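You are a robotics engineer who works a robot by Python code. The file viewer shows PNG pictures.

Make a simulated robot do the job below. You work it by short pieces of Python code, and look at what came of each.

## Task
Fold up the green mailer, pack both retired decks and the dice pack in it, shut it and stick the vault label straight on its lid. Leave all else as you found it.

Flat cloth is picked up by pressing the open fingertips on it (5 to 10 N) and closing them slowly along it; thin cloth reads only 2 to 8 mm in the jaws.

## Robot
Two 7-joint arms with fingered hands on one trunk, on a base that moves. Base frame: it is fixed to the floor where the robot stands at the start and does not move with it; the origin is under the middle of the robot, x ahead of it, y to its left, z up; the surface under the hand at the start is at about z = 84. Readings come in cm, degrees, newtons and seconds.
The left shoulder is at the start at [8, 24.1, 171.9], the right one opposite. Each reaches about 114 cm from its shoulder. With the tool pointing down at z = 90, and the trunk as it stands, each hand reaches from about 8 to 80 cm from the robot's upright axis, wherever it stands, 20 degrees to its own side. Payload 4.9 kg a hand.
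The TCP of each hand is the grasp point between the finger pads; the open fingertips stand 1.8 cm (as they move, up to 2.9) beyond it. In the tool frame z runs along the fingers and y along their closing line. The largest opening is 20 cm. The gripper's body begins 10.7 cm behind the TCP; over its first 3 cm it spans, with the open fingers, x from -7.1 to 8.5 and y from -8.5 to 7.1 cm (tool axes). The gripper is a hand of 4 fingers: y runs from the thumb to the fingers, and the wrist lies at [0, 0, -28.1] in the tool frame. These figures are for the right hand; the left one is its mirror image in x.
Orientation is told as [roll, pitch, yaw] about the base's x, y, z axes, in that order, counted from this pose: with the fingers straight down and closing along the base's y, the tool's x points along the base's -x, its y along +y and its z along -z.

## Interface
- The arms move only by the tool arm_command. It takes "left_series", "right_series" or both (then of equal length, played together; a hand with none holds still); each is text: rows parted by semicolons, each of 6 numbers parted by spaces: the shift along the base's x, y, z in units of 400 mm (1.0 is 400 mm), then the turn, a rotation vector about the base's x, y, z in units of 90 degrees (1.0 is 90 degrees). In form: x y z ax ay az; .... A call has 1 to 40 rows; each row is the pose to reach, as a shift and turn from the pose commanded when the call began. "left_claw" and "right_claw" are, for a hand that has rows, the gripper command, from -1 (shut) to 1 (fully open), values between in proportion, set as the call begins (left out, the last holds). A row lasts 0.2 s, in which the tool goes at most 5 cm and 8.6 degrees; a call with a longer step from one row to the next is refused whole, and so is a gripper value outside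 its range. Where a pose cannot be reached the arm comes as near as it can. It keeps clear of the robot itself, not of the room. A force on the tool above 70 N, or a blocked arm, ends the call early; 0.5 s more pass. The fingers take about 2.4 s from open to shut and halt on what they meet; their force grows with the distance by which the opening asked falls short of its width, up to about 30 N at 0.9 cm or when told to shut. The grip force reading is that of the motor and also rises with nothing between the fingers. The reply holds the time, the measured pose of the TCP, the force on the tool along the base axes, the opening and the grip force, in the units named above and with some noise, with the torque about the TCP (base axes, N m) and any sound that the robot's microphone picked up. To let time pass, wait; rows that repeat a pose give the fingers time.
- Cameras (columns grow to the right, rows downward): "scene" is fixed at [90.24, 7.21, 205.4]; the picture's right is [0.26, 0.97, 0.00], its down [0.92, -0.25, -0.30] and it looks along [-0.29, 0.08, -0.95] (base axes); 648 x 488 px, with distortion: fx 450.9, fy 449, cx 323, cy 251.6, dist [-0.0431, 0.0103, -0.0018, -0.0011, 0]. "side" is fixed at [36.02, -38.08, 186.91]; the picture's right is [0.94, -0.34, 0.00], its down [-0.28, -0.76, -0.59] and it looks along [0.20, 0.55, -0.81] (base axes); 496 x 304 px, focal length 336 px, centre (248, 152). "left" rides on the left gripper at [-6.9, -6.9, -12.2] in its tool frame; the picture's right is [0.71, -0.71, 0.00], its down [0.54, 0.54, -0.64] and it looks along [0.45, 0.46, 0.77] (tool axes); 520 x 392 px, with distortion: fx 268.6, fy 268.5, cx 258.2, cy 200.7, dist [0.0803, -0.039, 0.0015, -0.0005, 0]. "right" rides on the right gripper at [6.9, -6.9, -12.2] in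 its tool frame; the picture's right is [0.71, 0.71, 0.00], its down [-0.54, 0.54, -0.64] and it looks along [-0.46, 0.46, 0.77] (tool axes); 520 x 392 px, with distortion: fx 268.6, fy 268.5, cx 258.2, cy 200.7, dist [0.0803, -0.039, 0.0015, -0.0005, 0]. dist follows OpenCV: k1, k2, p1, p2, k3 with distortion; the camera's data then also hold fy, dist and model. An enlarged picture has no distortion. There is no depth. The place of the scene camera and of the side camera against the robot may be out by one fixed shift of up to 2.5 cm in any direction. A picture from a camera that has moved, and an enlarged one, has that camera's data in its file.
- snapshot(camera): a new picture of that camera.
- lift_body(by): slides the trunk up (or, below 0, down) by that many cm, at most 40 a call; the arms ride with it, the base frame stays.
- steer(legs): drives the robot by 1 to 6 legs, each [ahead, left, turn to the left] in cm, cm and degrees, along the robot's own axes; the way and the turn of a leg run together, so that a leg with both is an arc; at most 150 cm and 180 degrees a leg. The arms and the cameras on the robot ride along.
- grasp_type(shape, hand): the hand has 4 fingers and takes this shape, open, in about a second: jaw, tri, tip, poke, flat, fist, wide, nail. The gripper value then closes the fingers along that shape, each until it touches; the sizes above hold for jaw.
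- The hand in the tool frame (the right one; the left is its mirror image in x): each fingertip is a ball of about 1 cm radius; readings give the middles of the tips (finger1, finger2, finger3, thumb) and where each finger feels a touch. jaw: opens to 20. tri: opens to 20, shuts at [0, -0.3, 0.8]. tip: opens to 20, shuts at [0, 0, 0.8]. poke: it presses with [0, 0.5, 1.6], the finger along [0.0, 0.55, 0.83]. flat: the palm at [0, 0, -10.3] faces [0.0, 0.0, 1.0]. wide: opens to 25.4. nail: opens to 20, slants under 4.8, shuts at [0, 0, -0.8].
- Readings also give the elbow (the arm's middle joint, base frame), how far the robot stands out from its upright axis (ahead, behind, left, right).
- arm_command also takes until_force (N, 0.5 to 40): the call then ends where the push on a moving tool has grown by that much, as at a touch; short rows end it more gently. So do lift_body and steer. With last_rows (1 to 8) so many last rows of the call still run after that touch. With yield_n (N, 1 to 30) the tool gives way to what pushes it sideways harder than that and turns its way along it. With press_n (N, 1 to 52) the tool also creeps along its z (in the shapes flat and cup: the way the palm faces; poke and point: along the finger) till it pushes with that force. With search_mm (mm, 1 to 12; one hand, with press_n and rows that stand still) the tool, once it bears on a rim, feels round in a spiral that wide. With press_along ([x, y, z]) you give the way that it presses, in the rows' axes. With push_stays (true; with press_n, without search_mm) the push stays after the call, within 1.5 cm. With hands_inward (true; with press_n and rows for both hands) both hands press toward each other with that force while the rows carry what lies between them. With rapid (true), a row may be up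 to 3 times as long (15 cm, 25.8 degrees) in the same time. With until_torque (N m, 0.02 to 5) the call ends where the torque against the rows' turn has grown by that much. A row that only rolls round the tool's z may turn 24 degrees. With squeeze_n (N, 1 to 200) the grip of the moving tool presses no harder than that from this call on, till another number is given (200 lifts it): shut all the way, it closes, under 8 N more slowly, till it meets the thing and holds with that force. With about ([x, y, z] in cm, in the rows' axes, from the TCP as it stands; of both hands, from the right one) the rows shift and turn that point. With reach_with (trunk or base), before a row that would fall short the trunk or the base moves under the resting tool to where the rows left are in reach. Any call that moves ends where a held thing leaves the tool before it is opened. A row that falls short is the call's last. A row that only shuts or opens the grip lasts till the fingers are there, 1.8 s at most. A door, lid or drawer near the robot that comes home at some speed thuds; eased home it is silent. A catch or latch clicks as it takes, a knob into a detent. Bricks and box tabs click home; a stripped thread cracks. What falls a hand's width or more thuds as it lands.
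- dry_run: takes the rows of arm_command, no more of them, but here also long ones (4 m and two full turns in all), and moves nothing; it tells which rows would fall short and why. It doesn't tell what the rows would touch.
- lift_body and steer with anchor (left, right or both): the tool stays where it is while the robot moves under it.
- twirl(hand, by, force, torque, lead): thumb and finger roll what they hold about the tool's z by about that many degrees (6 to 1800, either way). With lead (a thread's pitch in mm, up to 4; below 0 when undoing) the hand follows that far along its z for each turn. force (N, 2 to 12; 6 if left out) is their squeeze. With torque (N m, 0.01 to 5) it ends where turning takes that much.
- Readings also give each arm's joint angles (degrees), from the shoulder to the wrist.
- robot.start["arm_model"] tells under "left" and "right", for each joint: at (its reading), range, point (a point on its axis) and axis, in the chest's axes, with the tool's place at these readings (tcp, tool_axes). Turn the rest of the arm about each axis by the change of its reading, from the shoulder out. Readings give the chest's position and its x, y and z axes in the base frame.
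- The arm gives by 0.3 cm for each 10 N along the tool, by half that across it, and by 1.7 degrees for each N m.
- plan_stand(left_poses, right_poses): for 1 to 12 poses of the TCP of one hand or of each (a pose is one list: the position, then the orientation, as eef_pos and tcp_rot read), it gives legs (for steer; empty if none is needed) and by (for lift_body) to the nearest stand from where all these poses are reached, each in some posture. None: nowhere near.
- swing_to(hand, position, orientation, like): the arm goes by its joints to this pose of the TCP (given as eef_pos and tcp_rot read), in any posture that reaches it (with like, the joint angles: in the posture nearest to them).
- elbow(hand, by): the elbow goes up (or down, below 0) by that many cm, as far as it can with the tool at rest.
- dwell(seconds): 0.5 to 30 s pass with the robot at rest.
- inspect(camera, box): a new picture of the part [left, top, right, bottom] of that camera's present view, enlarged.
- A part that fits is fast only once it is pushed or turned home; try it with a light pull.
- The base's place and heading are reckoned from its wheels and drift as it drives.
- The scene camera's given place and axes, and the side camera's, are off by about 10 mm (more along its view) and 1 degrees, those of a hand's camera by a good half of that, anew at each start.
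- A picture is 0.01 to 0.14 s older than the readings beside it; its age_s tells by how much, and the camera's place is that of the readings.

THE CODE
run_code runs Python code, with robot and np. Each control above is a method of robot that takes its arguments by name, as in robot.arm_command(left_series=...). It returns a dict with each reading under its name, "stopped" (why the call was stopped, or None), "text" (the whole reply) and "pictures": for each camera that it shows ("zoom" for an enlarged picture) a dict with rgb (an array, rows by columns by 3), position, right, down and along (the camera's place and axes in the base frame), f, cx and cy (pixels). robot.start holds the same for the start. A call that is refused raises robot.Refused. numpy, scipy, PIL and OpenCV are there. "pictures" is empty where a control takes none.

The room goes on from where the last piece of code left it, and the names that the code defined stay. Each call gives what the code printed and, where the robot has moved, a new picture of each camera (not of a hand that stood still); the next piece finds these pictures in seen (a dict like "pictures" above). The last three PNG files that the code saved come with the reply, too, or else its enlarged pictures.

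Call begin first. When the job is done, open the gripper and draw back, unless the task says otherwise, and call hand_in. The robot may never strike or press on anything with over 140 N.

Request:
begin()

```text
The code runs in /workdir/runs/start0.
t: 0.0
left_eef_pos: [28.75, 86.32, 111.27]
left_tcp_rot: [-0.2, 0.2, 0.0]
left_ft_force: [0.6, -0.2, 0.6]
left_torque: [0.01, 0.0, -0.02]
left_gripper_width: 19.96
left_finger_force: 0.2
left_shape: jaw
left_fingertips: [[-11.07, 0.0, 0.78], [-0.04, 10.96, 0.79], [10.99, 0.01, 0.77], [-0.01, -10.96, 0.77]]
left_joint angles: [49.3, 30.8, 35.4, 76.1, -17.5, -101.4, 5.7]
left_elbow: [23.14, 45.27, 135.21]
right_eef_pos: [71.45, -40.26, 112.98]
right_tcp_rot: [-0.2, 0.1, 0.0]
right_ft_force: [0.6, -0.1, 0.3]
right_torque: [0.01, -0.01, -0.04]
right_gripper_width: 19.99
right_finger_force: 0.1
right_shape: jaw
right_fingertips: [[10.93, 0.1, 0.86], [-0.03, 10.83, 0.78], [-10.91, 0.03, 0.81], [0.0, -11.04, 0.85]]
right_joint angles: [20.2, 27.5, -8.5, 78.2, 4.1, -105.3, -101.5]
right_elbow: [30.74, -31.6, 134.38]
trunk travel left (down, up): [-73.7, 10.3]
robot x, y, heading: [0.13, 0.09, -0.0]
stands out: [83.5, 30.0, 98.4, 52.3]
chest position: [0.65, 0.21, 171.91]
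chest axes: [[1.0, 0.0, -0.0035], [0.0, 1.0, -0.0014], [0.0035, 0.0014, 1.0]]
at 0 s; pictures: scene, right, left, side
```

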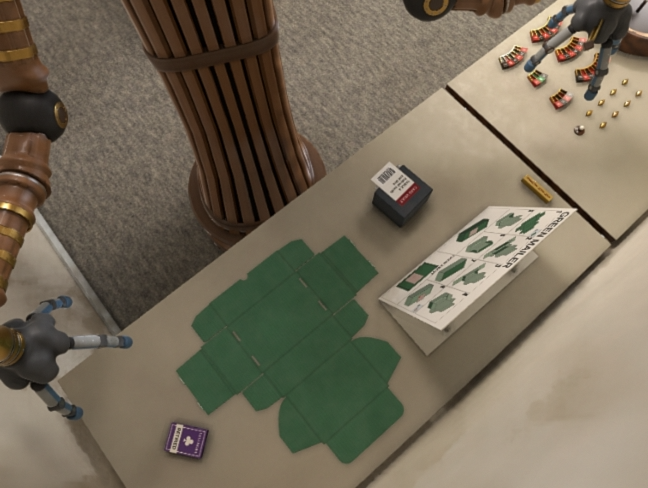

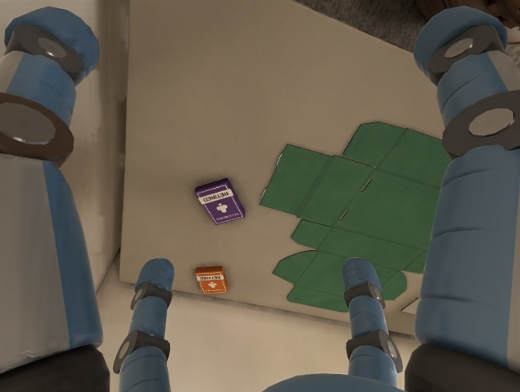

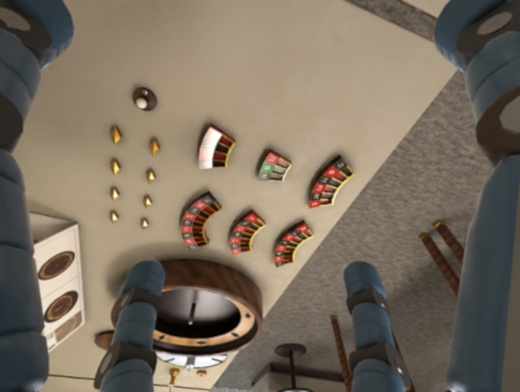

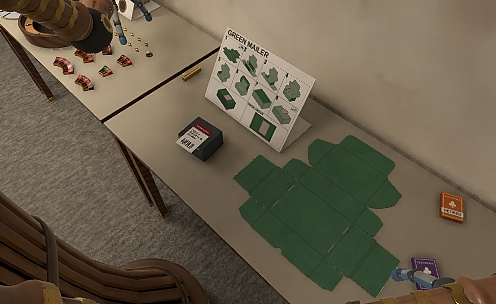

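```python
from PIL import Image
import cv2, json
def save(p,name):
    Image.fromarray(np.asarray(p['rgb']).astype(np.uint8)).save(name)
r=robot.inspect(camera='side',box=[195,20,325,160]); save(r['pictures']['zoom'],'z1.png')
print(r['text']); print({k:v for k,v in r['pictures']['zoom'].items() if k!='rgb'}, r['pictures']['zoom']['rgb'].shape)
r=robot.inspect(camera='scene',box=[370,190,590,360]); save(r['pictures']['zoom'],'z2.png')
r=robot.inspect(camera='scene',box=[160,220,420,480]); save(r['pictures']['zoom'],'z3.png')
print(robot.start.keys()); print(robot.start['arm_model'])
```

```text
2.17 times; it has an f, cx and cy of its own
{'position': array([ 36.02, -38.08, 186.91]), 'right': array([ 0.939, -0.344,  0.   ]), 'down': array([-0.2784, -0.76  , -0.5873]), 'along': array([ 0.202 ,  0.5514, -0.8094]), 'f': 728.8, 'cx': 221.9, 'cy': 286.6, 'age_s': 0.05} (304, 496, 3)
dict_keys(['stopped', 'text', 't', 'left_eef_pos', 'left_tcp_rot', 'left_ft_force', 'left_torque', 'left_gripper_width', 'left_finger_force', 'left_shape', 'left_fingertips', 'left_joint angles', 'left_elbow', 'right_eef_pos', 'right_tcp_rot', 'right_ft_force', 'right_torque', 'right_gripper_width', 'right_finger_force', 'right_shape', 'right_fingertips', 'right_joint angles', 'right_elbow', 'trunk travel left (down, up)', 'robot x, y, heading', 'stands out', 'chest position', 'chest axes', 'pictures', 'arm_model'])
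{'left': {'at': [49.33, 30.78, 35.44, 76.07, -17.48, -101.37, 5.67], 'range': [[-107.0, 107.0], [-66.0, 124.0], [-147.0, 147.0], [2.0, 147.0], [-164.0, 164.0], [-115.0, 115.0], [-172.0, 172.0]], 'point': [[7.35, 23.84, 11.1], [7.39, 23.86, 0.07], [11.91, 29.08, -11.43], [22.51, 45.03, -36.54], [25.11, 58.57, -37.77], [27.79, 85.94, -32.17], [27.83, 85.96, -39.17]], 'axis': [[-0.0035, -0.0014, 1.0], [0.7584, -0.6518, 0.0018], [-0.3365, -0.3893, 0.8574], [0.9415, -0.1536, 0.2998], [-0.0956, -0.9752, -0.1994], [0.9951, -0.0987, 0.0058], [-0.006, -0.0018, 1.0]], 'slides': [False, False, False, False, False, False, False], 'tcp': [27.96, 86.0, -60.24], 'tool_axes': [[-1.0, 0.0, -0.006], [0.0, 1.0, 0.0018], [0.006, 0.0018, -1.0]]}, 'right': {'at': [20.17, 27.55, -8.54, 78.22, 4.13, -105.34, -101.48], 'range': [[-107.0, 107.0], [-66.0, 124.0], [-147.0, 147.0], [2.0, 147.0], [-164.0, 164.0], [-115.0, 115.0], [-172.0, 172.0]], 'point': [[7.35, -24.34, 11.04], [7.39, -24.33, 0.01], [13.26, -26.45, -11.87], [30.56, -32.08, -37.68], [44.06, -35.12, -38.09], [70.54, -40.52, -30.52], [70.59, -40.51, -37.52]], 'axis': [[0.0035, 0.0014, -1.0], [-0.3447, -0.9387, -0.0025], [0.4373, -0.1582, -0.8853], [-0.2175, -0.9738, 0.0666], [0.9435, -0.1923, 0.2698], [-0.1989, -0.98, -0.0028], [0.0059, 0.0017, -1.0]], 'slides': [False, False, False, False, False, False, False], 'tcp': [70.71, -40.48, -58.59], 'tool_axes': [[-1.0, 0.0, -0.0059], [0.0, 1.0, 0.0017], [0.0059, 0.0017, -1.0]]}}
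at 0 s; pictures: z1.png, z2.png, z3.png
```

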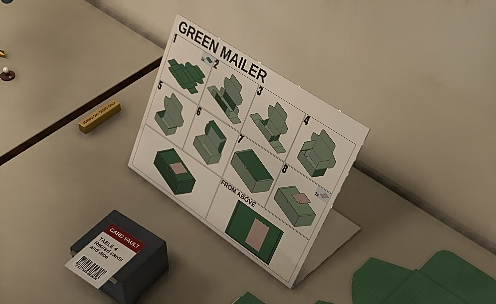

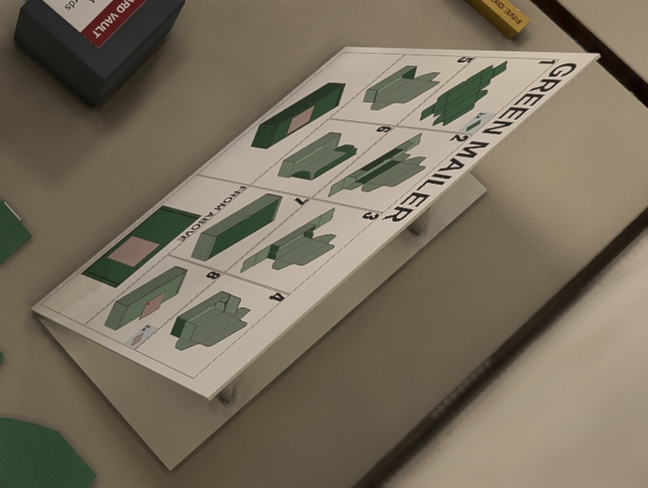

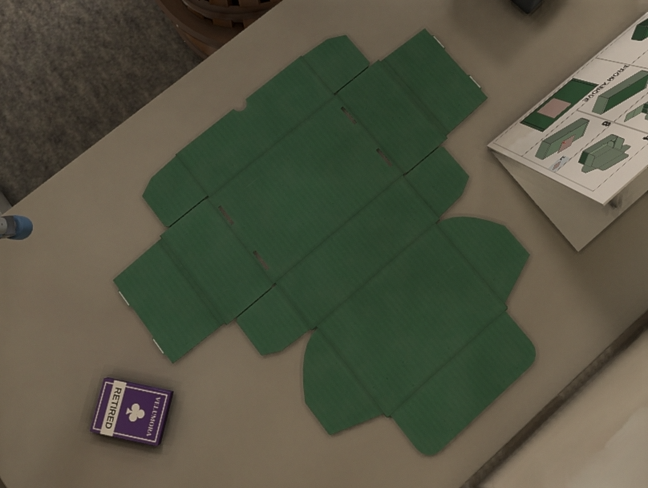

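```python
def zoom(cam,box,name,up=2):
    r=robot.inspect(camera=cam,box=box); p=r['pictures']['zoom']
    im=Image.fromarray(np.asarray(p['rgb']).astype(np.uint8))
    if up!=1: im=im.resize((im.width*up,im.height*up),Image.LANCZOS)
    im.save(name); return p
p=zoom('side',[210,40,275,85],'z1.png')
p=zoom('side',[250,55,315,105],'z2.png')
p=zoom('side',[205,80,300,150],'z3.png')
```

```text
at 0 s; pictures: z1.png, z2.png, z3.png
```

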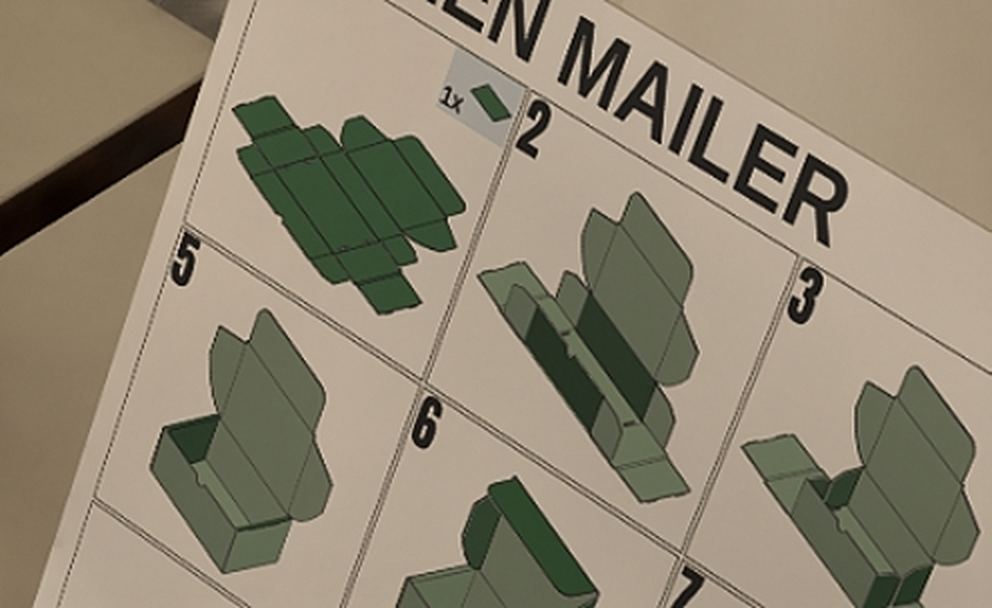

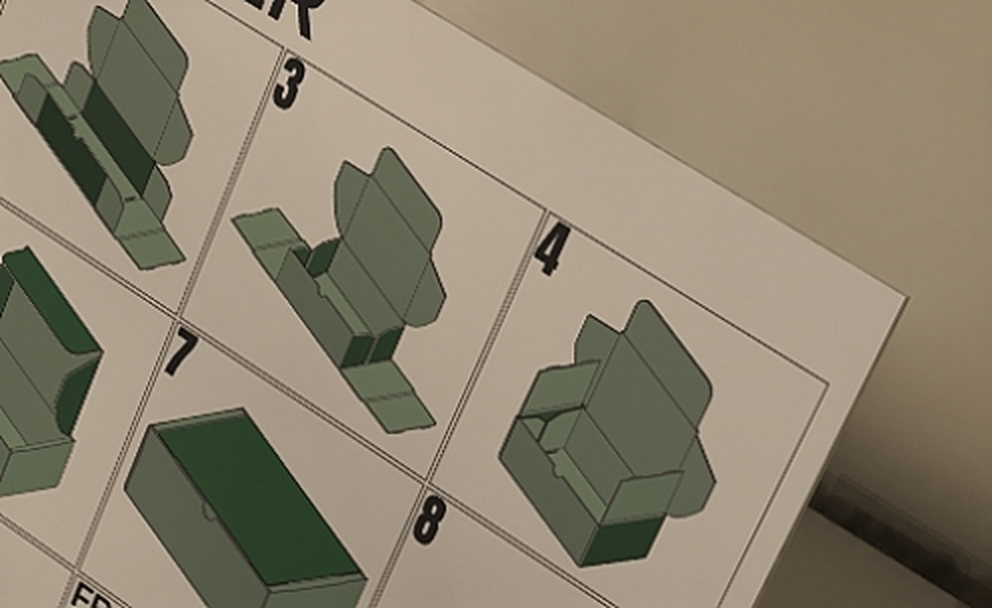

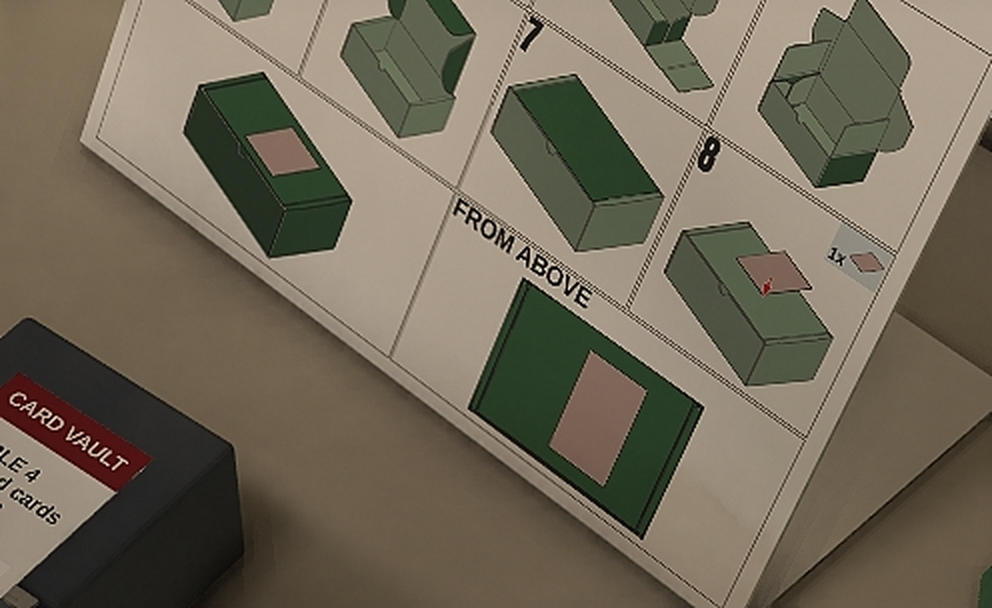

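```python
p=zoom('side',[205,60,265,115],'z1.png')
p=zoom('scene',[355,150,445,235],'z2.png')
p=zoom('scene',[490,150,590,225],'z3.png')
```

```text
at 0 s; pictures: z1.png, z2.png, z3.png
```

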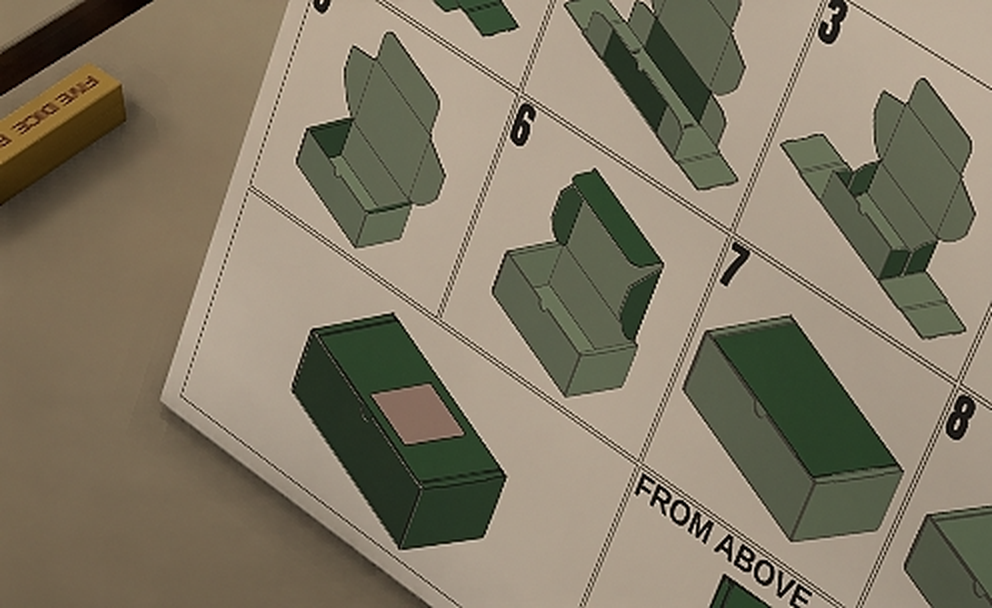

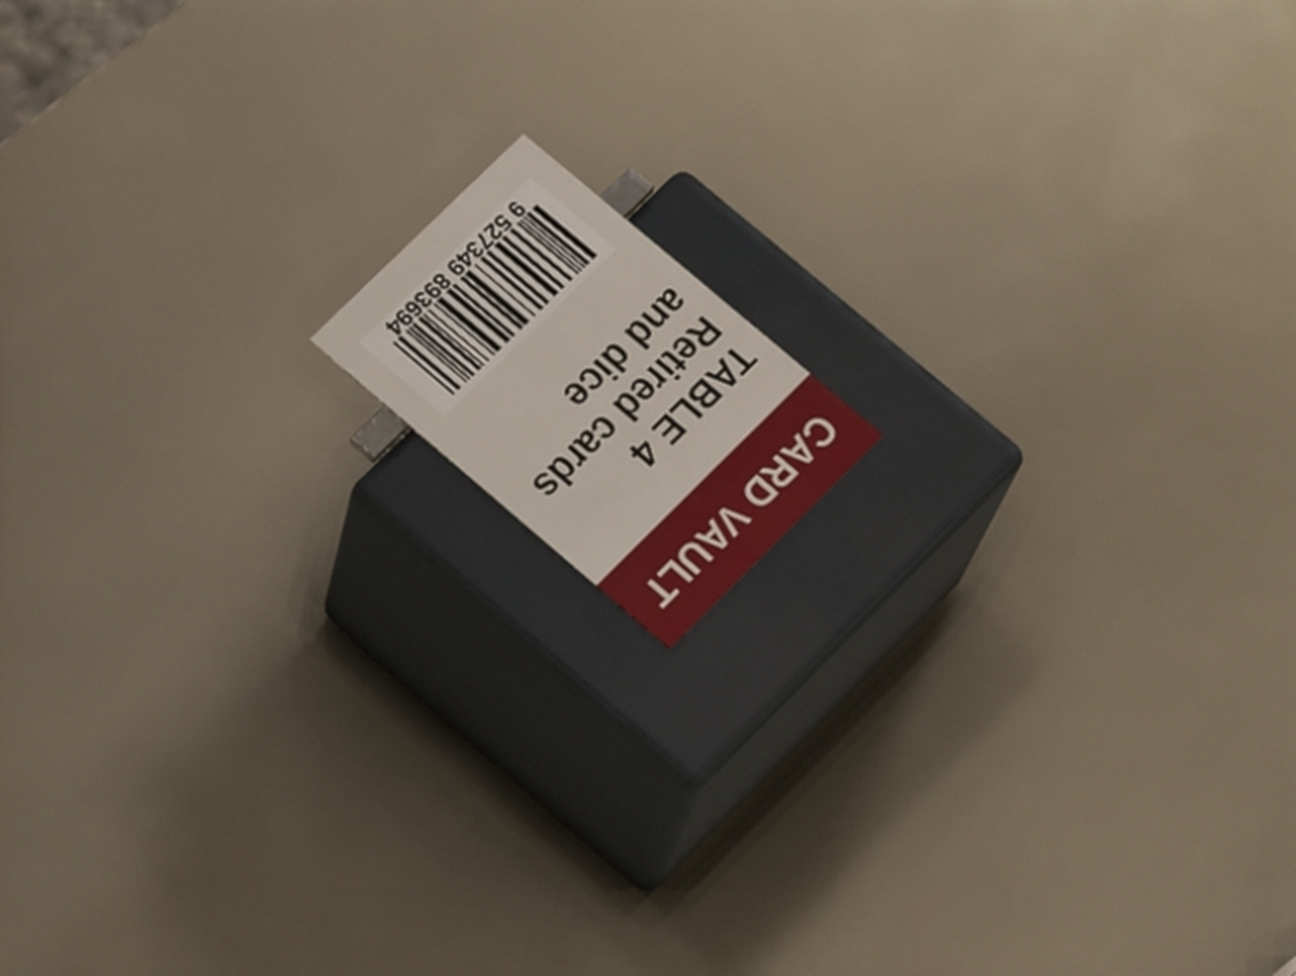

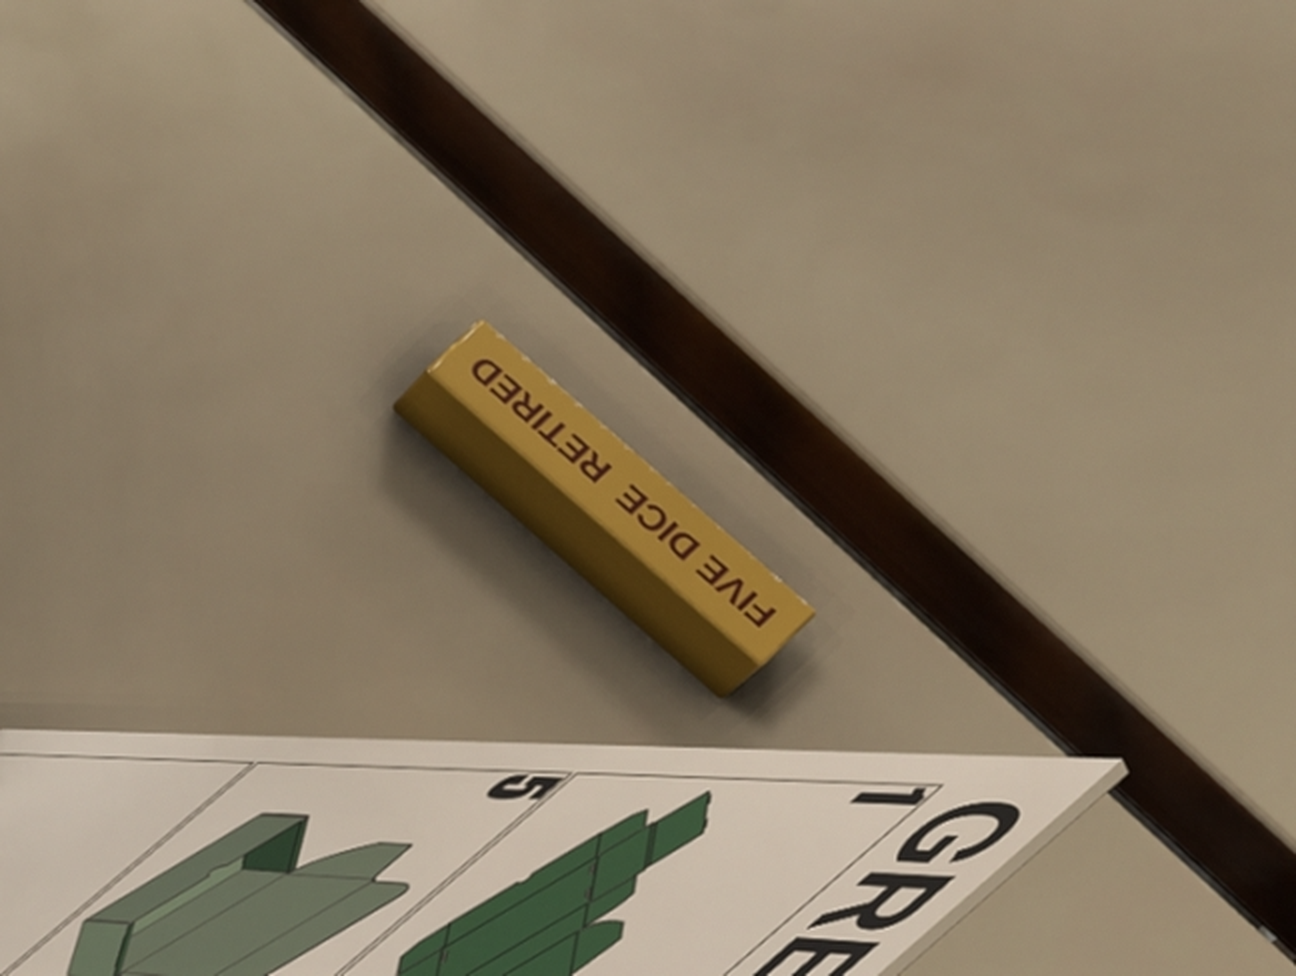

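```python
p=zoom('side',[390,170,496,304],'z1.png')
p=zoom('right',[170,100,440,320],'z2.png')
p=zoom('side',[220,120,420,304],'z3.png')
```

```text
at 0 s; pictures: z1.png, z2.png, z3.png
```

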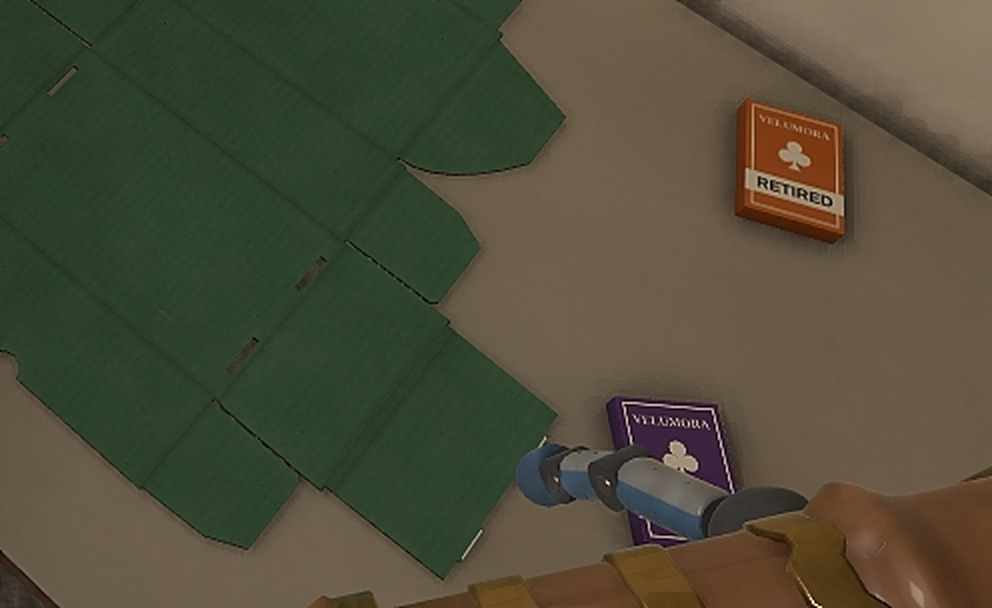

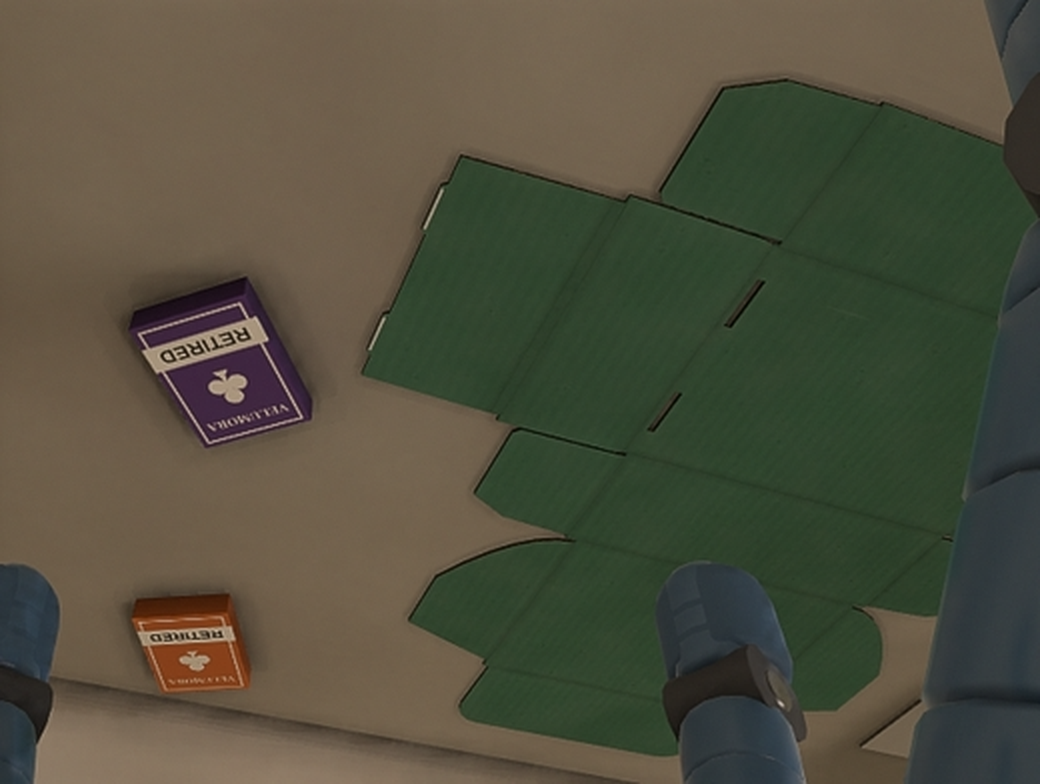

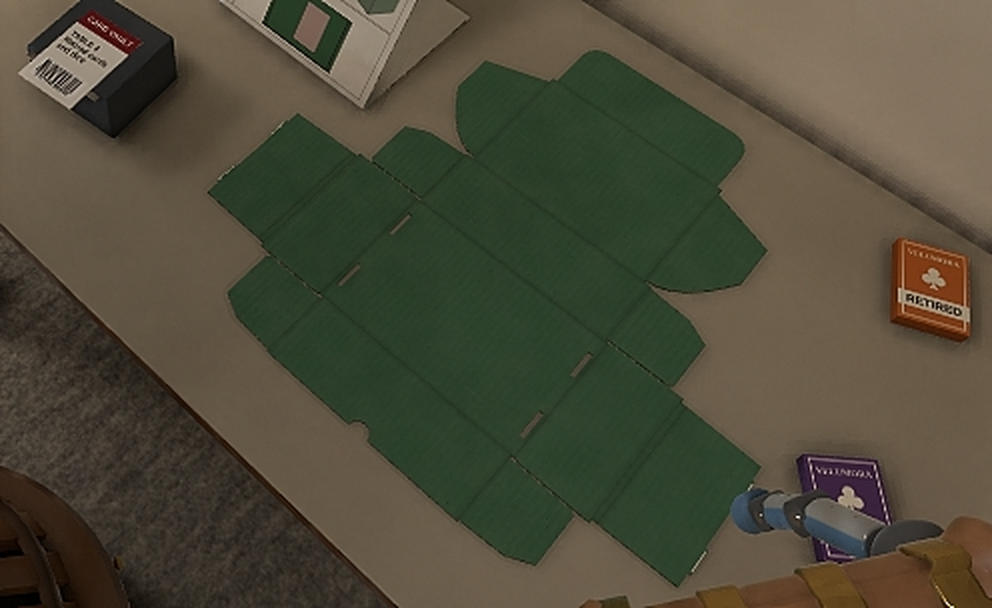

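```python
from scipy.spatial.transform import Rotation as Rot
import matplotlib
```

```text
Traceback (most recent call last):
  File "code5", line 3, in <module>
    import matplotlib
ModuleNotFoundError: No module named 'matplotlib'
at 0 s; pictures: none, as the robot has not moved
```

```python
from scipy.spatial.transform import Rotation as Rot
from PIL import ImageDraw
np.set_printoptions(precision=2,suppress=True,linewidth=150)
for c,p in robot.start['pictures'].items(): print(c,{k:v for k,v in p.items() if k!='rgb'})
def camK(p):
    f=p['f']; return f,p.get('fy',f),p['cx'],p['cy'],np.array(p.get('dist',[0,0,0,0,0]),float)
def camR(p): return np.array([p['right'],p['down'],p['along']],float)
def proj(p,X):
    X=np.asarray(X,float); sh=X.shape[:-1]
    c=(X.reshape(-1,3)-np.asarray(p['position']))@camR(p).T
    fx,fy,cx,cy,d=camK(p)
    z=np.where(c[:,2]>1e-3,c[:,2],np.nan)
    x=c[:,0]/z;y=c[:,1]/z;r2=x*x+y*y
    r2c=np.where(r2>2.2,np.nan,r2) if np.any(d) else r2
    k=1+d[0]*r2c+d[1]*r2c**2+d[4]*r2c**3
    xd=x*k+2*d[2]*x*y+d[3]*(r2+2*x*x); yd=y*k+d[2]*(r2+2*y*y)+2*d[3]*x*y
    return np.stack([fx*xd+cx,fy*yd+cy],-1).reshape(sh+(2,))
def ray(p,uv):
    fx,fy,cx,cy,d=camK(p)
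    K=np.array([[fx,0,cx],[0,fy,cy],[0,0,1]])
    n=cv2.undistortPoints(np.array(uv,float).reshape(-1,1,2),K,d).reshape(-1,2)
    v=np.c_[n,np.ones(len(n))]@camR(p)
    return v/np.linalg.norm(v,axis=1,keepdims=True)
def onz(p,uv,z):
    v=ray(p,uv); o=np.asarray(p['position'],float)
    X=o+v*((z-o[2])/v[:,2])[:,None]
    return X if len(X)>1 else X[0]
def tri(obs):
    A=np.zeros((3,3));b=np.zeros(3)
    for p,uv in obs:
        v=ray(p,uv)[0];M=np.eye(3)-np.outer(v,v);A+=M;b+=M@np.asarray(p['position'],float)
    X=np.linalg.solve(A,b)
    res=[np.linalg.norm(np.cross(ray(p,uv)[0],X-np.asarray(p['position']))) for p,uv in obs]
    return X,np.array(res)
pz=robot.inspect(camera='scene',box=[160,220,420,480])['pictures']['zoom']
pts={'baseFR':(210,197),'baseFL':(335,94),'baseBL':(404,175),'baseBR':(276,284),'frontR':(177,153),'frontL':(303,56),'backR':(316,328),'backL':(440,221),'lidR':(388,416),'lidL':(506,308),'sideR1':(114,281),'sideR2':(174,363),'sideL1':(426,29),'sideL2':(487,98)}
for k,v in pts.items(): print(k,onz(pz,v,84.2))
ps=robot.start['pictures']['scene']
for k,v in {'edge1':(60,378),'edge2':(446,88),'edge3':(610,244),'edge4':(362,487),'edge5':(120,484)}.items(): print(k,onz(ps,v,84))
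```

```text
scene {'position': array([ 90.24,   7.21, 205.4 ]), 'right': array([0.26, 0.97, 0.  ]), 'down': array([ 0.92, -0.25, -0.3 ]), 'along': array([-0.29,  0.08, -0.95]), 'f': 450.9, 'cx': 323.0, 'cy': 251.6, 'fy': 449.0, 'dist': array([-0.04,  0.01, -0.  , -0.  ,  0.  ]), 'model': 'radial', 'age_s': 0.046}
right {'position': array([ 64.52, -47.17, 125.23]), 'right': array([-0.71,  0.71,  0.  ]), 'down': array([0.54, 0.54, 0.64]), 'along': array([ 0.45,  0.45, -0.77]), 'f': 268.6, 'cx': 258.2, 'cy': 200.7, 'fy': 268.5, 'dist': array([ 0.08, -0.04,  0.  , -0.  ,  0.  ]), 'model': 'radial', 'age_s': 0.042}
left {'position': array([ 35.83,  79.35, 123.4 ]), 'right': array([-0.71, -0.71,  0.  ]), 'down': array([-0.54,  0.54,  0.64]), 'along': array([-0.46,  0.45, -0.77]), 'f': 268.6, 'cx': 258.2, 'cy': 200.7, 'fy': 268.5, 'dist': array([ 0.08, -0.04,  0.  , -0.  ,  0.  ]), 'model': 'radial', 'age_s': 0.046}
side {'position': array([ 36.02, -38.08, 186.91]), 'right': array([ 0.94, -0.34,  0.  ]), 'down': array([-0.28, -0.76, -0.59]), 'along': array([ 0.2 ,  0.55, -0.81]), 'f': 335.6, 'cx': 248.0, 'cy': 152.0, 'age_s': 0.05}
baseFR [ 67.69 -13.2   84.2 ]
baseFL [57.33  8.11 84.2 ]
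baseBL [71.87 14.94 84.2 ]
baseBR [82.11 -6.61 84.2 ]
frontR [ 60.06 -16.64  84.2 ]
frontL [50.22  4.82 84.2 ]
backR [89.31 -2.54 84.2 ]
backL [79.64 18.2  84.2 ]
lidR [102.82   4.22  84.2 ]
lidL [93.59 23.8  84.2 ]
sideR1 [ 75.8  -28.65  84.2 ]
sideR2 [ 88.73 -22.47  84.2 ]
sideL1 [50.87 24.24 84.2 ]
sideL2 [63.86 30.13 84.2 ]
edge1 [ 69.83 -58.92  84.  ]
edge2 [10.7  69.33 84.  ]
edge3 [73.03 97.57 84.  ]
edge4 [114.99  10.54  84.  ]
edge5 [ 99.28 -47.03  84.  ]
at 0 s; pictures: 014_zoom.png
```

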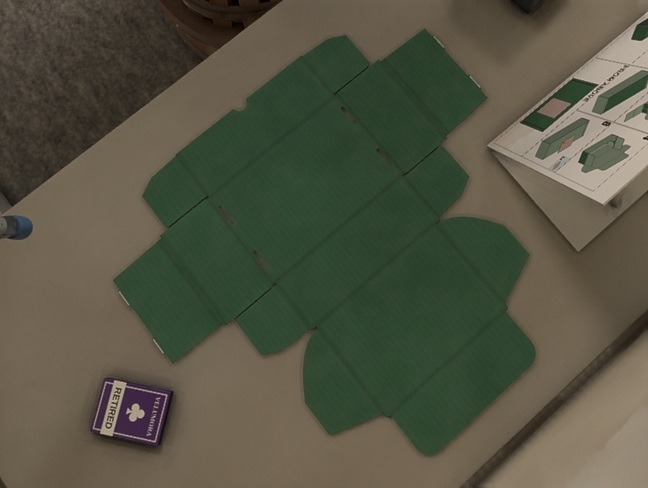

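```python
TH=np.radians(25.0)
def RZ(a): return np.array([[np.cos(a),-np.sin(a),0],[np.sin(a),np.cos(a),0],[0,0,1]])
RT=RZ(TH)
def W(t): return np.asarray(t,float)@RT.T     # table frame -> base frame
def T(w): return np.asarray(w,float)@RT       # base -> table frame
def ortho(p,ur,vr,z,s=10,name=None,grid=5,fr=None):
    # picture: up = +u, left = +v
    fr=fr or W
    us=np.arange(ur[1],ur[0],-1/s); vs=np.arange(vr[1],vr[0],-1/s)
    V,U=np.meshgrid(vs,us)
    uv=proj(p,fr(np.stack([U,V,np.full_like(U,z)],-1)))
    uv=np.nan_to_num(uv,nan=-100).astype(np.float32)
    im=cv2.remap(np.asarray(p['rgb']).astype(np.uint8),uv[...,0],uv[...,1],cv2.INTER_CUBIC)
    im=(255*(im/255.)**0.7).astype(np.uint8)
    I=Image.fromarray(im); d=ImageDraw.Draw(I,'RGBA')
    if grid:
        for u in np.arange(np.ceil(ur[0]/grid)*grid,ur[1],grid):
            y=(ur[1]-u)*s; d.line([(0,y),(I.width,y)],fill=(255,255,0,50)); d.text((2,y),'%g'%u,fill=(255,255,0,255))
        for v in np.arange(np.ceil(vr[0]/grid)*grid,vr[1],grid):
            x=(vr[1]-v)*s; d.line([(x,0),(x,I.height)],fill=(255,255,0,50)); d.text((x+2,2),'%g'%v,fill=(255,255,0,255))
    if name: I.save(name)
    return I
ortho(ps,(25,125),(-95,75),84,s=7,name='o1.png',grid=10)
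ortho(pz,(40,110),(-65,5),84.2,s=15,name='o2.png')
pz2=robot.inspect(camera='side',box=[220,120,420,304])['pictures']['zoom']
ortho(pz2,(40,110),(-65,5),84.2,s=15,name='o3.png');
```

```text
at 0 s; pictures: o1.png, o2.png, o3.png
```

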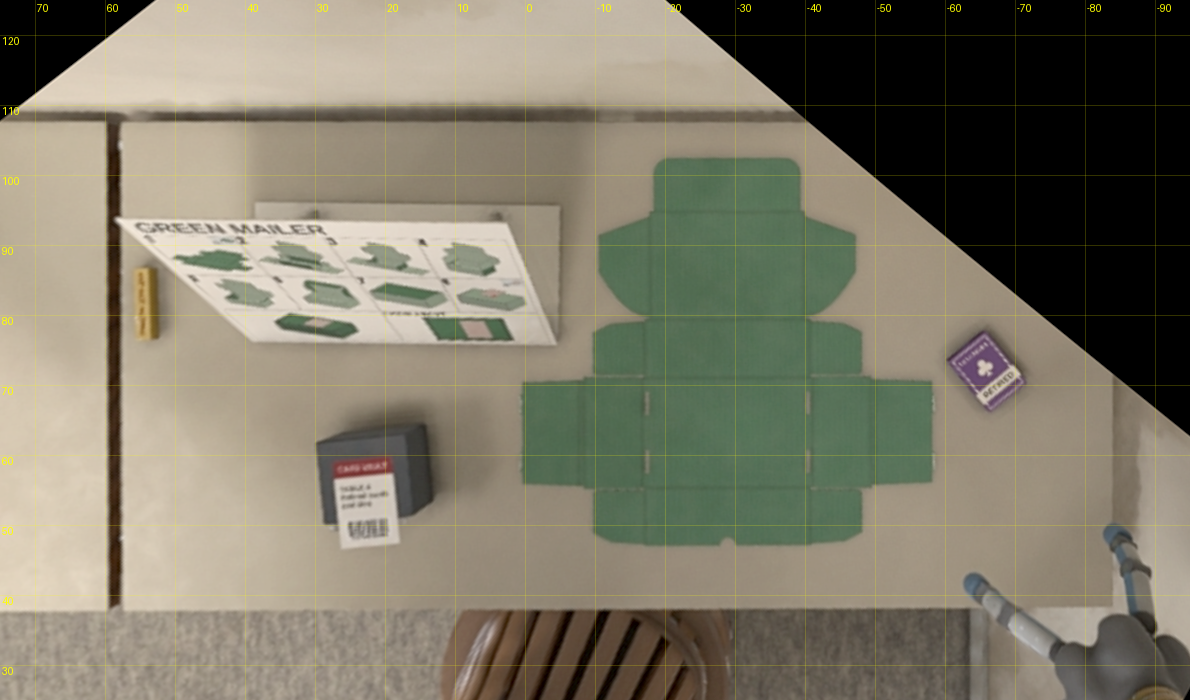

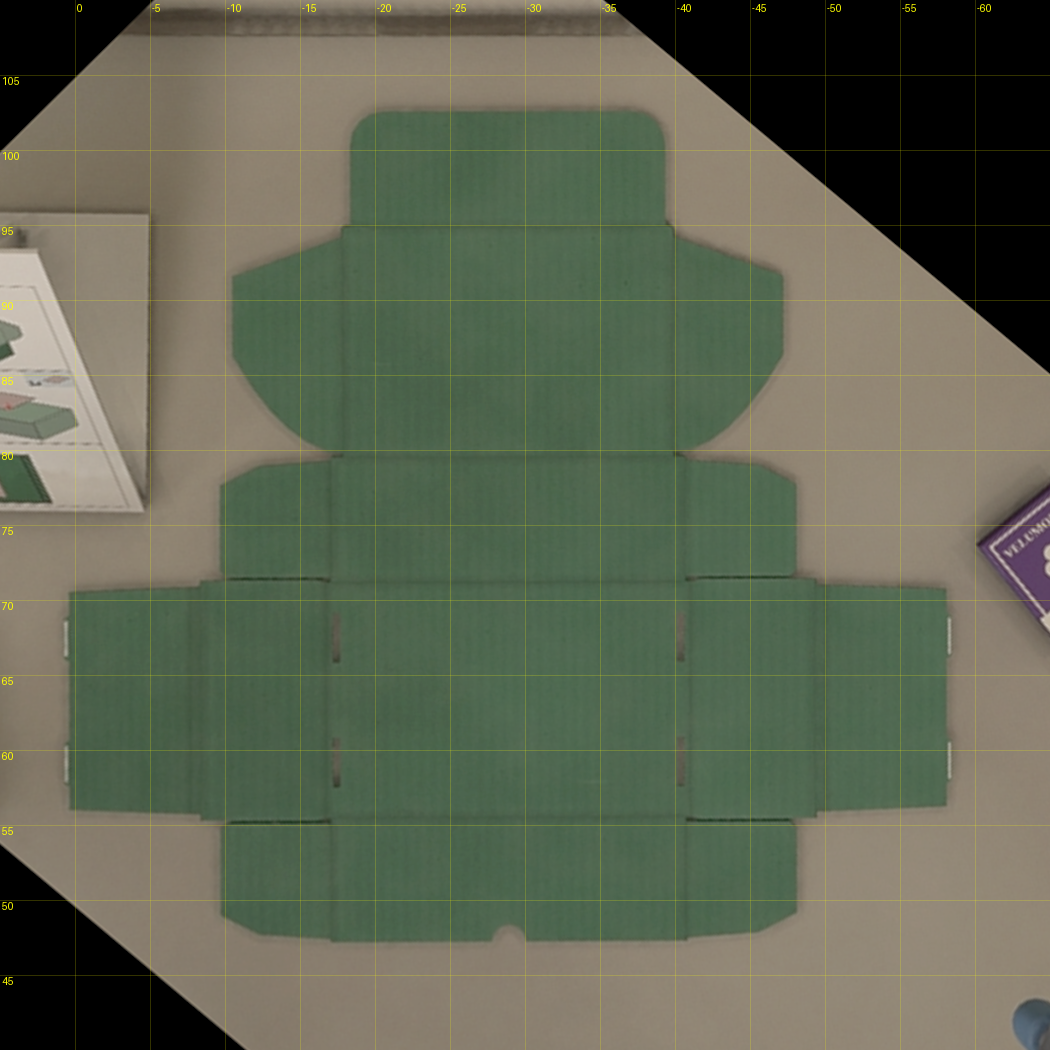

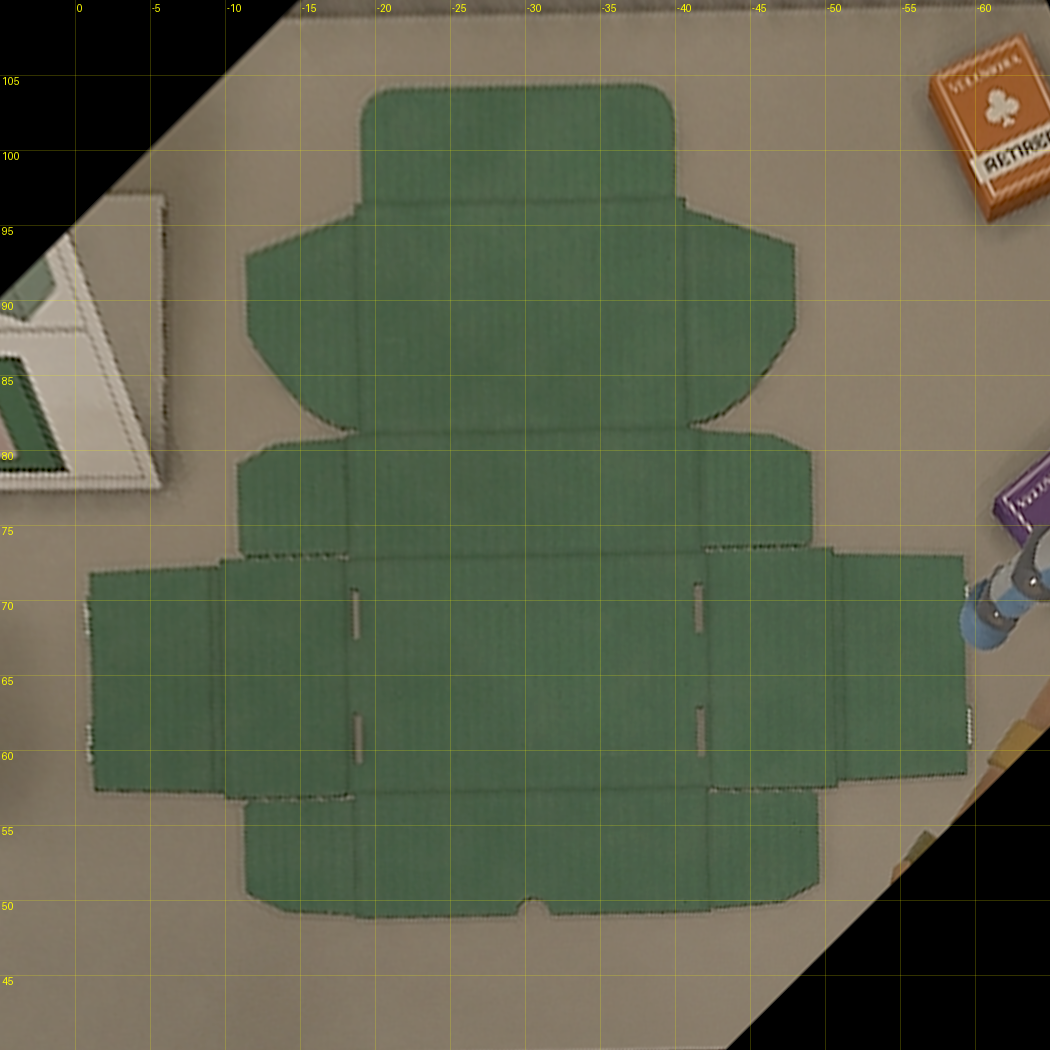

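```python
import time
R0=np.diag([-1.,1,-1])
S=dict(robot.start)
def upd(r):
    for k,v in r.items():
        if k not in('pictures',): S[k]=v
    S['last']=r
    return r
def rpy2R(rpy): return Rot.from_euler('xyz',rpy,degrees=True).as_matrix()@R0
def R2rpy(R): return Rot.from_matrix(R@R0.T).as_euler('xyz',degrees=True)
def pose(h):   # measured, table frame
    return T(S[h+'_eef_pos']), RT.T@rpy2R(S[h+'_tcp_rot'])
def rot(axis,deg):
    a={'u':[1,0,0],'v':[0,1,0],'z':[0,0,1]}[axis] if isinstance(axis,str) else np.asarray(axis,float)/np.linalg.norm(axis)
    return Rot.from_rotvec(np.radians(deg)*np.asarray(a,float)).as_matrix()
def down(yaw=0): return rot('z',yaw)@R0
CMD={h:pose(h) for h in('left','right')}
def sync(h=None):
    for k in ([h] if h else ['left','right']): CMD[k]=pose(k)
def tips(h):
    p,R=pose(h); return np.asarray(S[h+'_fingertips'])@R.T+p
def interp(p0,Ra,p1,Rb,step,astep,nmin=1):
    rv=Rot.from_matrix(Rb@Ra.T).as_rotvec()
    n=max(nmin,int(np.ceil(np.linalg.norm(p1-p0)/step-1e-9)),int(np.ceil(np.degrees(np.linalg.norm(rv))/astep-1e-9)))
    return [(p0+(p1-p0)*i/n,Rot.from_rotvec(rv*i/n).as_matrix()@Ra) for i in range(1,n+1)]
def rows(h,poses,ref=None):
    p0,Ra=ref or CMD[h]; out=[]
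    for p,R in poses:
        d=W(np.asarray(p)-p0)/40; rv=W(Rot.from_matrix(R@Ra.T).as_rotvec())/(np.pi/2)
        out.append(' '.join('%.5f'%x for x in list(d)+list(rv)))
    return '; '.join(out)
def st(h=None):
    for k in ([h] if h else ['left','right']):
        p,R=pose(k)
        print(k[0].upper(),'p',p,'rpy',R2rpy(R),'F',T(S[k+'_ft_force']),'w',S[k+'_gripper_width'],'gf',S[k+'_finger_force'],'elb',T(S[k+'_elbow']),'q',np.round(S[k+'_joint angles']).astype(int), {kk:vv for kk,vv in S['last'].items() if kk.startswith(k) and 'touch' in kk})
def play(left=None,right=None,lc=None,rc=None,quiet=False,**kw):
    P={k:list(v) for k,v in (('left',left),('right',right)) if v is not None}
    n=max(len(v) for v in P.values())
    for k in P: P[k]+= [P[k][-1]]*(n-len(P[k]))
    i=0
    while i<n:
        j=min(n,i+40)
        # keep the turn of one call under 170 degrees
        for k in P:
            for m in range(i,j):
                if np.degrees(Rot.from_matrix(P[k][m][1]@CMD[k][1].T).magnitude())>170: j=m;break
        a={k+'_series':rows(k,P[k][i:j]) for k in P}
        if lc is not None: a['left_claw']=lc
        if rc is not None: a['right_claw']=rc
        r=upd(robot.arm_command(**a,**kw))
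        for k in P: CMD[k]=(np.array(P[k][j-1][0],float),P[k][j-1][1])
        extra=[l for l in r['text'].split('\n') if not any(l.startswith(x) for x in('t:','left_','right_','trunk travel','robot x','stands out','chest '))]
        if extra and not quiet: print('  >>',' | '.join(extra))
        if r['stopped']:
            if not quiet: print('  STOPPED:',r['stopped'])
            for k in P: sync(k)
            return r
        i=j
    return r
def path(h,wps,step=4,astep=7,start=None):
    p,R=start or CMD[h]; out=[]
    for w in wps:
        p1=np.asarray(w[0],float) if w[0] is not None else p; R1=w[1] if w[1] is not None else R
        out+=interp(p,R,p1,R1,step,astep); p,R=p1,R1
    return out
def go(h,p=None,R=None,claw=None,step=4,astep=7,**kw):
    k={h:path(h,[(p,R)],step,astep),('lc' if h=='left' else 'rc'):claw}
    return play(**k,**kw)
def dry(h,wps):
    r=robot.dry_run(**{h+'_series':rows(h,path(h,wps,60,60))}); print(r['text']); return r
S['last']=robot.start
st()
dry('right',[((45,-30,118),down(0))]); dry('left',[((55,55,125),down(0)),((45,25,122),down(0))]);
```

```text
L p [ 62.54  66.08 111.27] rpy [ -0.2   0.2 -25. ] F [ 0.46 -0.43  0.6 ] w 19.96 gf 0.2 elb [ 40.1   31.25 135.21] q [  49   31   35   76  -18 -101    6] {}
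R p [ 47.74 -66.68 112.98] rpy [ -0.2   0.1 -25. ] F [ 0.5  -0.34  0.3 ] w 19.99 gf 0.1 elb [ 14.51 -41.63 134.38] q [  20   28   -8   78    4 -105 -102] {}
every row is in reach
right fingertips at the last pose, as now bent (base frame): [[43.5, -12.8, 117.2], [48.8, 1.7, 117.2], [63.3, -3.6, 117.2], [58.0, -18.2, 117.1]]
every row is in reach
left fingertips at the last pose, as now bent (base frame): [[40.1, 46.2, 121.3], [25.5, 51.5, 121.3], [20.1, 36.9, 121.2], [34.8, 31.6, 121.2]]
at 0 s; pictures: scene, side
```

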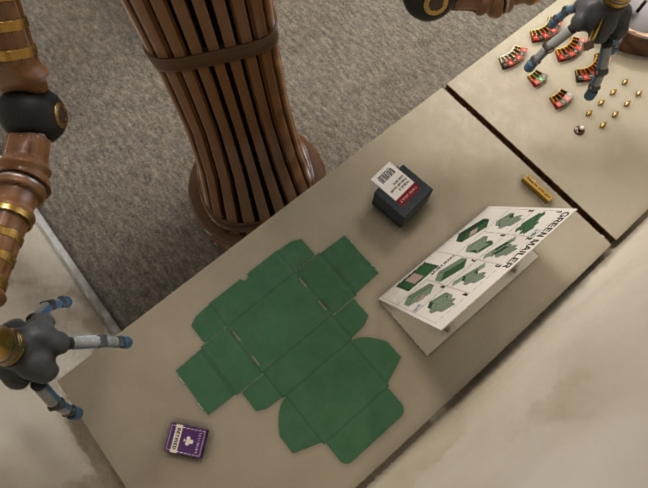

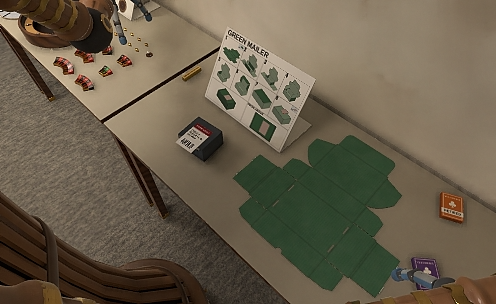

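```python
play(left=path('left',[((58,60,122),down(-25)),((50,12,124),down(-25))]),right=path('right',[((36,-42,120),down(-25))]))
st()
r=upd(robot.steer(legs=[[0,0,25]])); print(r['stopped'],r['robot x, y, heading'],r['stands out']); sync(); st()
```

```text
>> left joints allow a turn about the tool's z of: [200.0, -200.0] | right joints allow a turn about the tool's z of: [220.0, -170.0]
L p [ 49.94  11.81 123.95] rpy [  0.5  -0.2 -25.1] F [ 0.42 -0.53  0.1 ] w 19.97 gf 0.2 elb [ 26.71 -22.33 155.77] q [-57  71 116 139 -58 -88   4] {}
R p [ 36.01 -42.03 120.05] rpy [  0.2   0.  -25.2] F [ 0.66  0.47 -0.1 ] w 19.99 gf 0.0 elb [ -2.67 -48.39 133.36] q [  74   31  -95  124   35 -116  -52] {}
None [0.02, 0.14, 24.5] [62.3, 30.0, 43.9, 53.6]
L p [ 40.52  31.51 123.95] rpy [ 0.3 -0.2 -0.5] F [-0.18  0.08  0.  ] w 19.97 gf 0.0 elb [ 33.54  -9.15 155.66] q [-57  71 116 139 -58 -88   3] {}
R p [ 50.14 -23.33 120.02] rpy [ 0.2  0.  -0.5] F [0.13 0.05 0.5 ] w 19.99 gf 0.0 elb [ 17.99 -44.72 133.43] q [  74   31  -95  124   35 -116  -52] {}
at 8 s; pictures: scene, right, left, side
```

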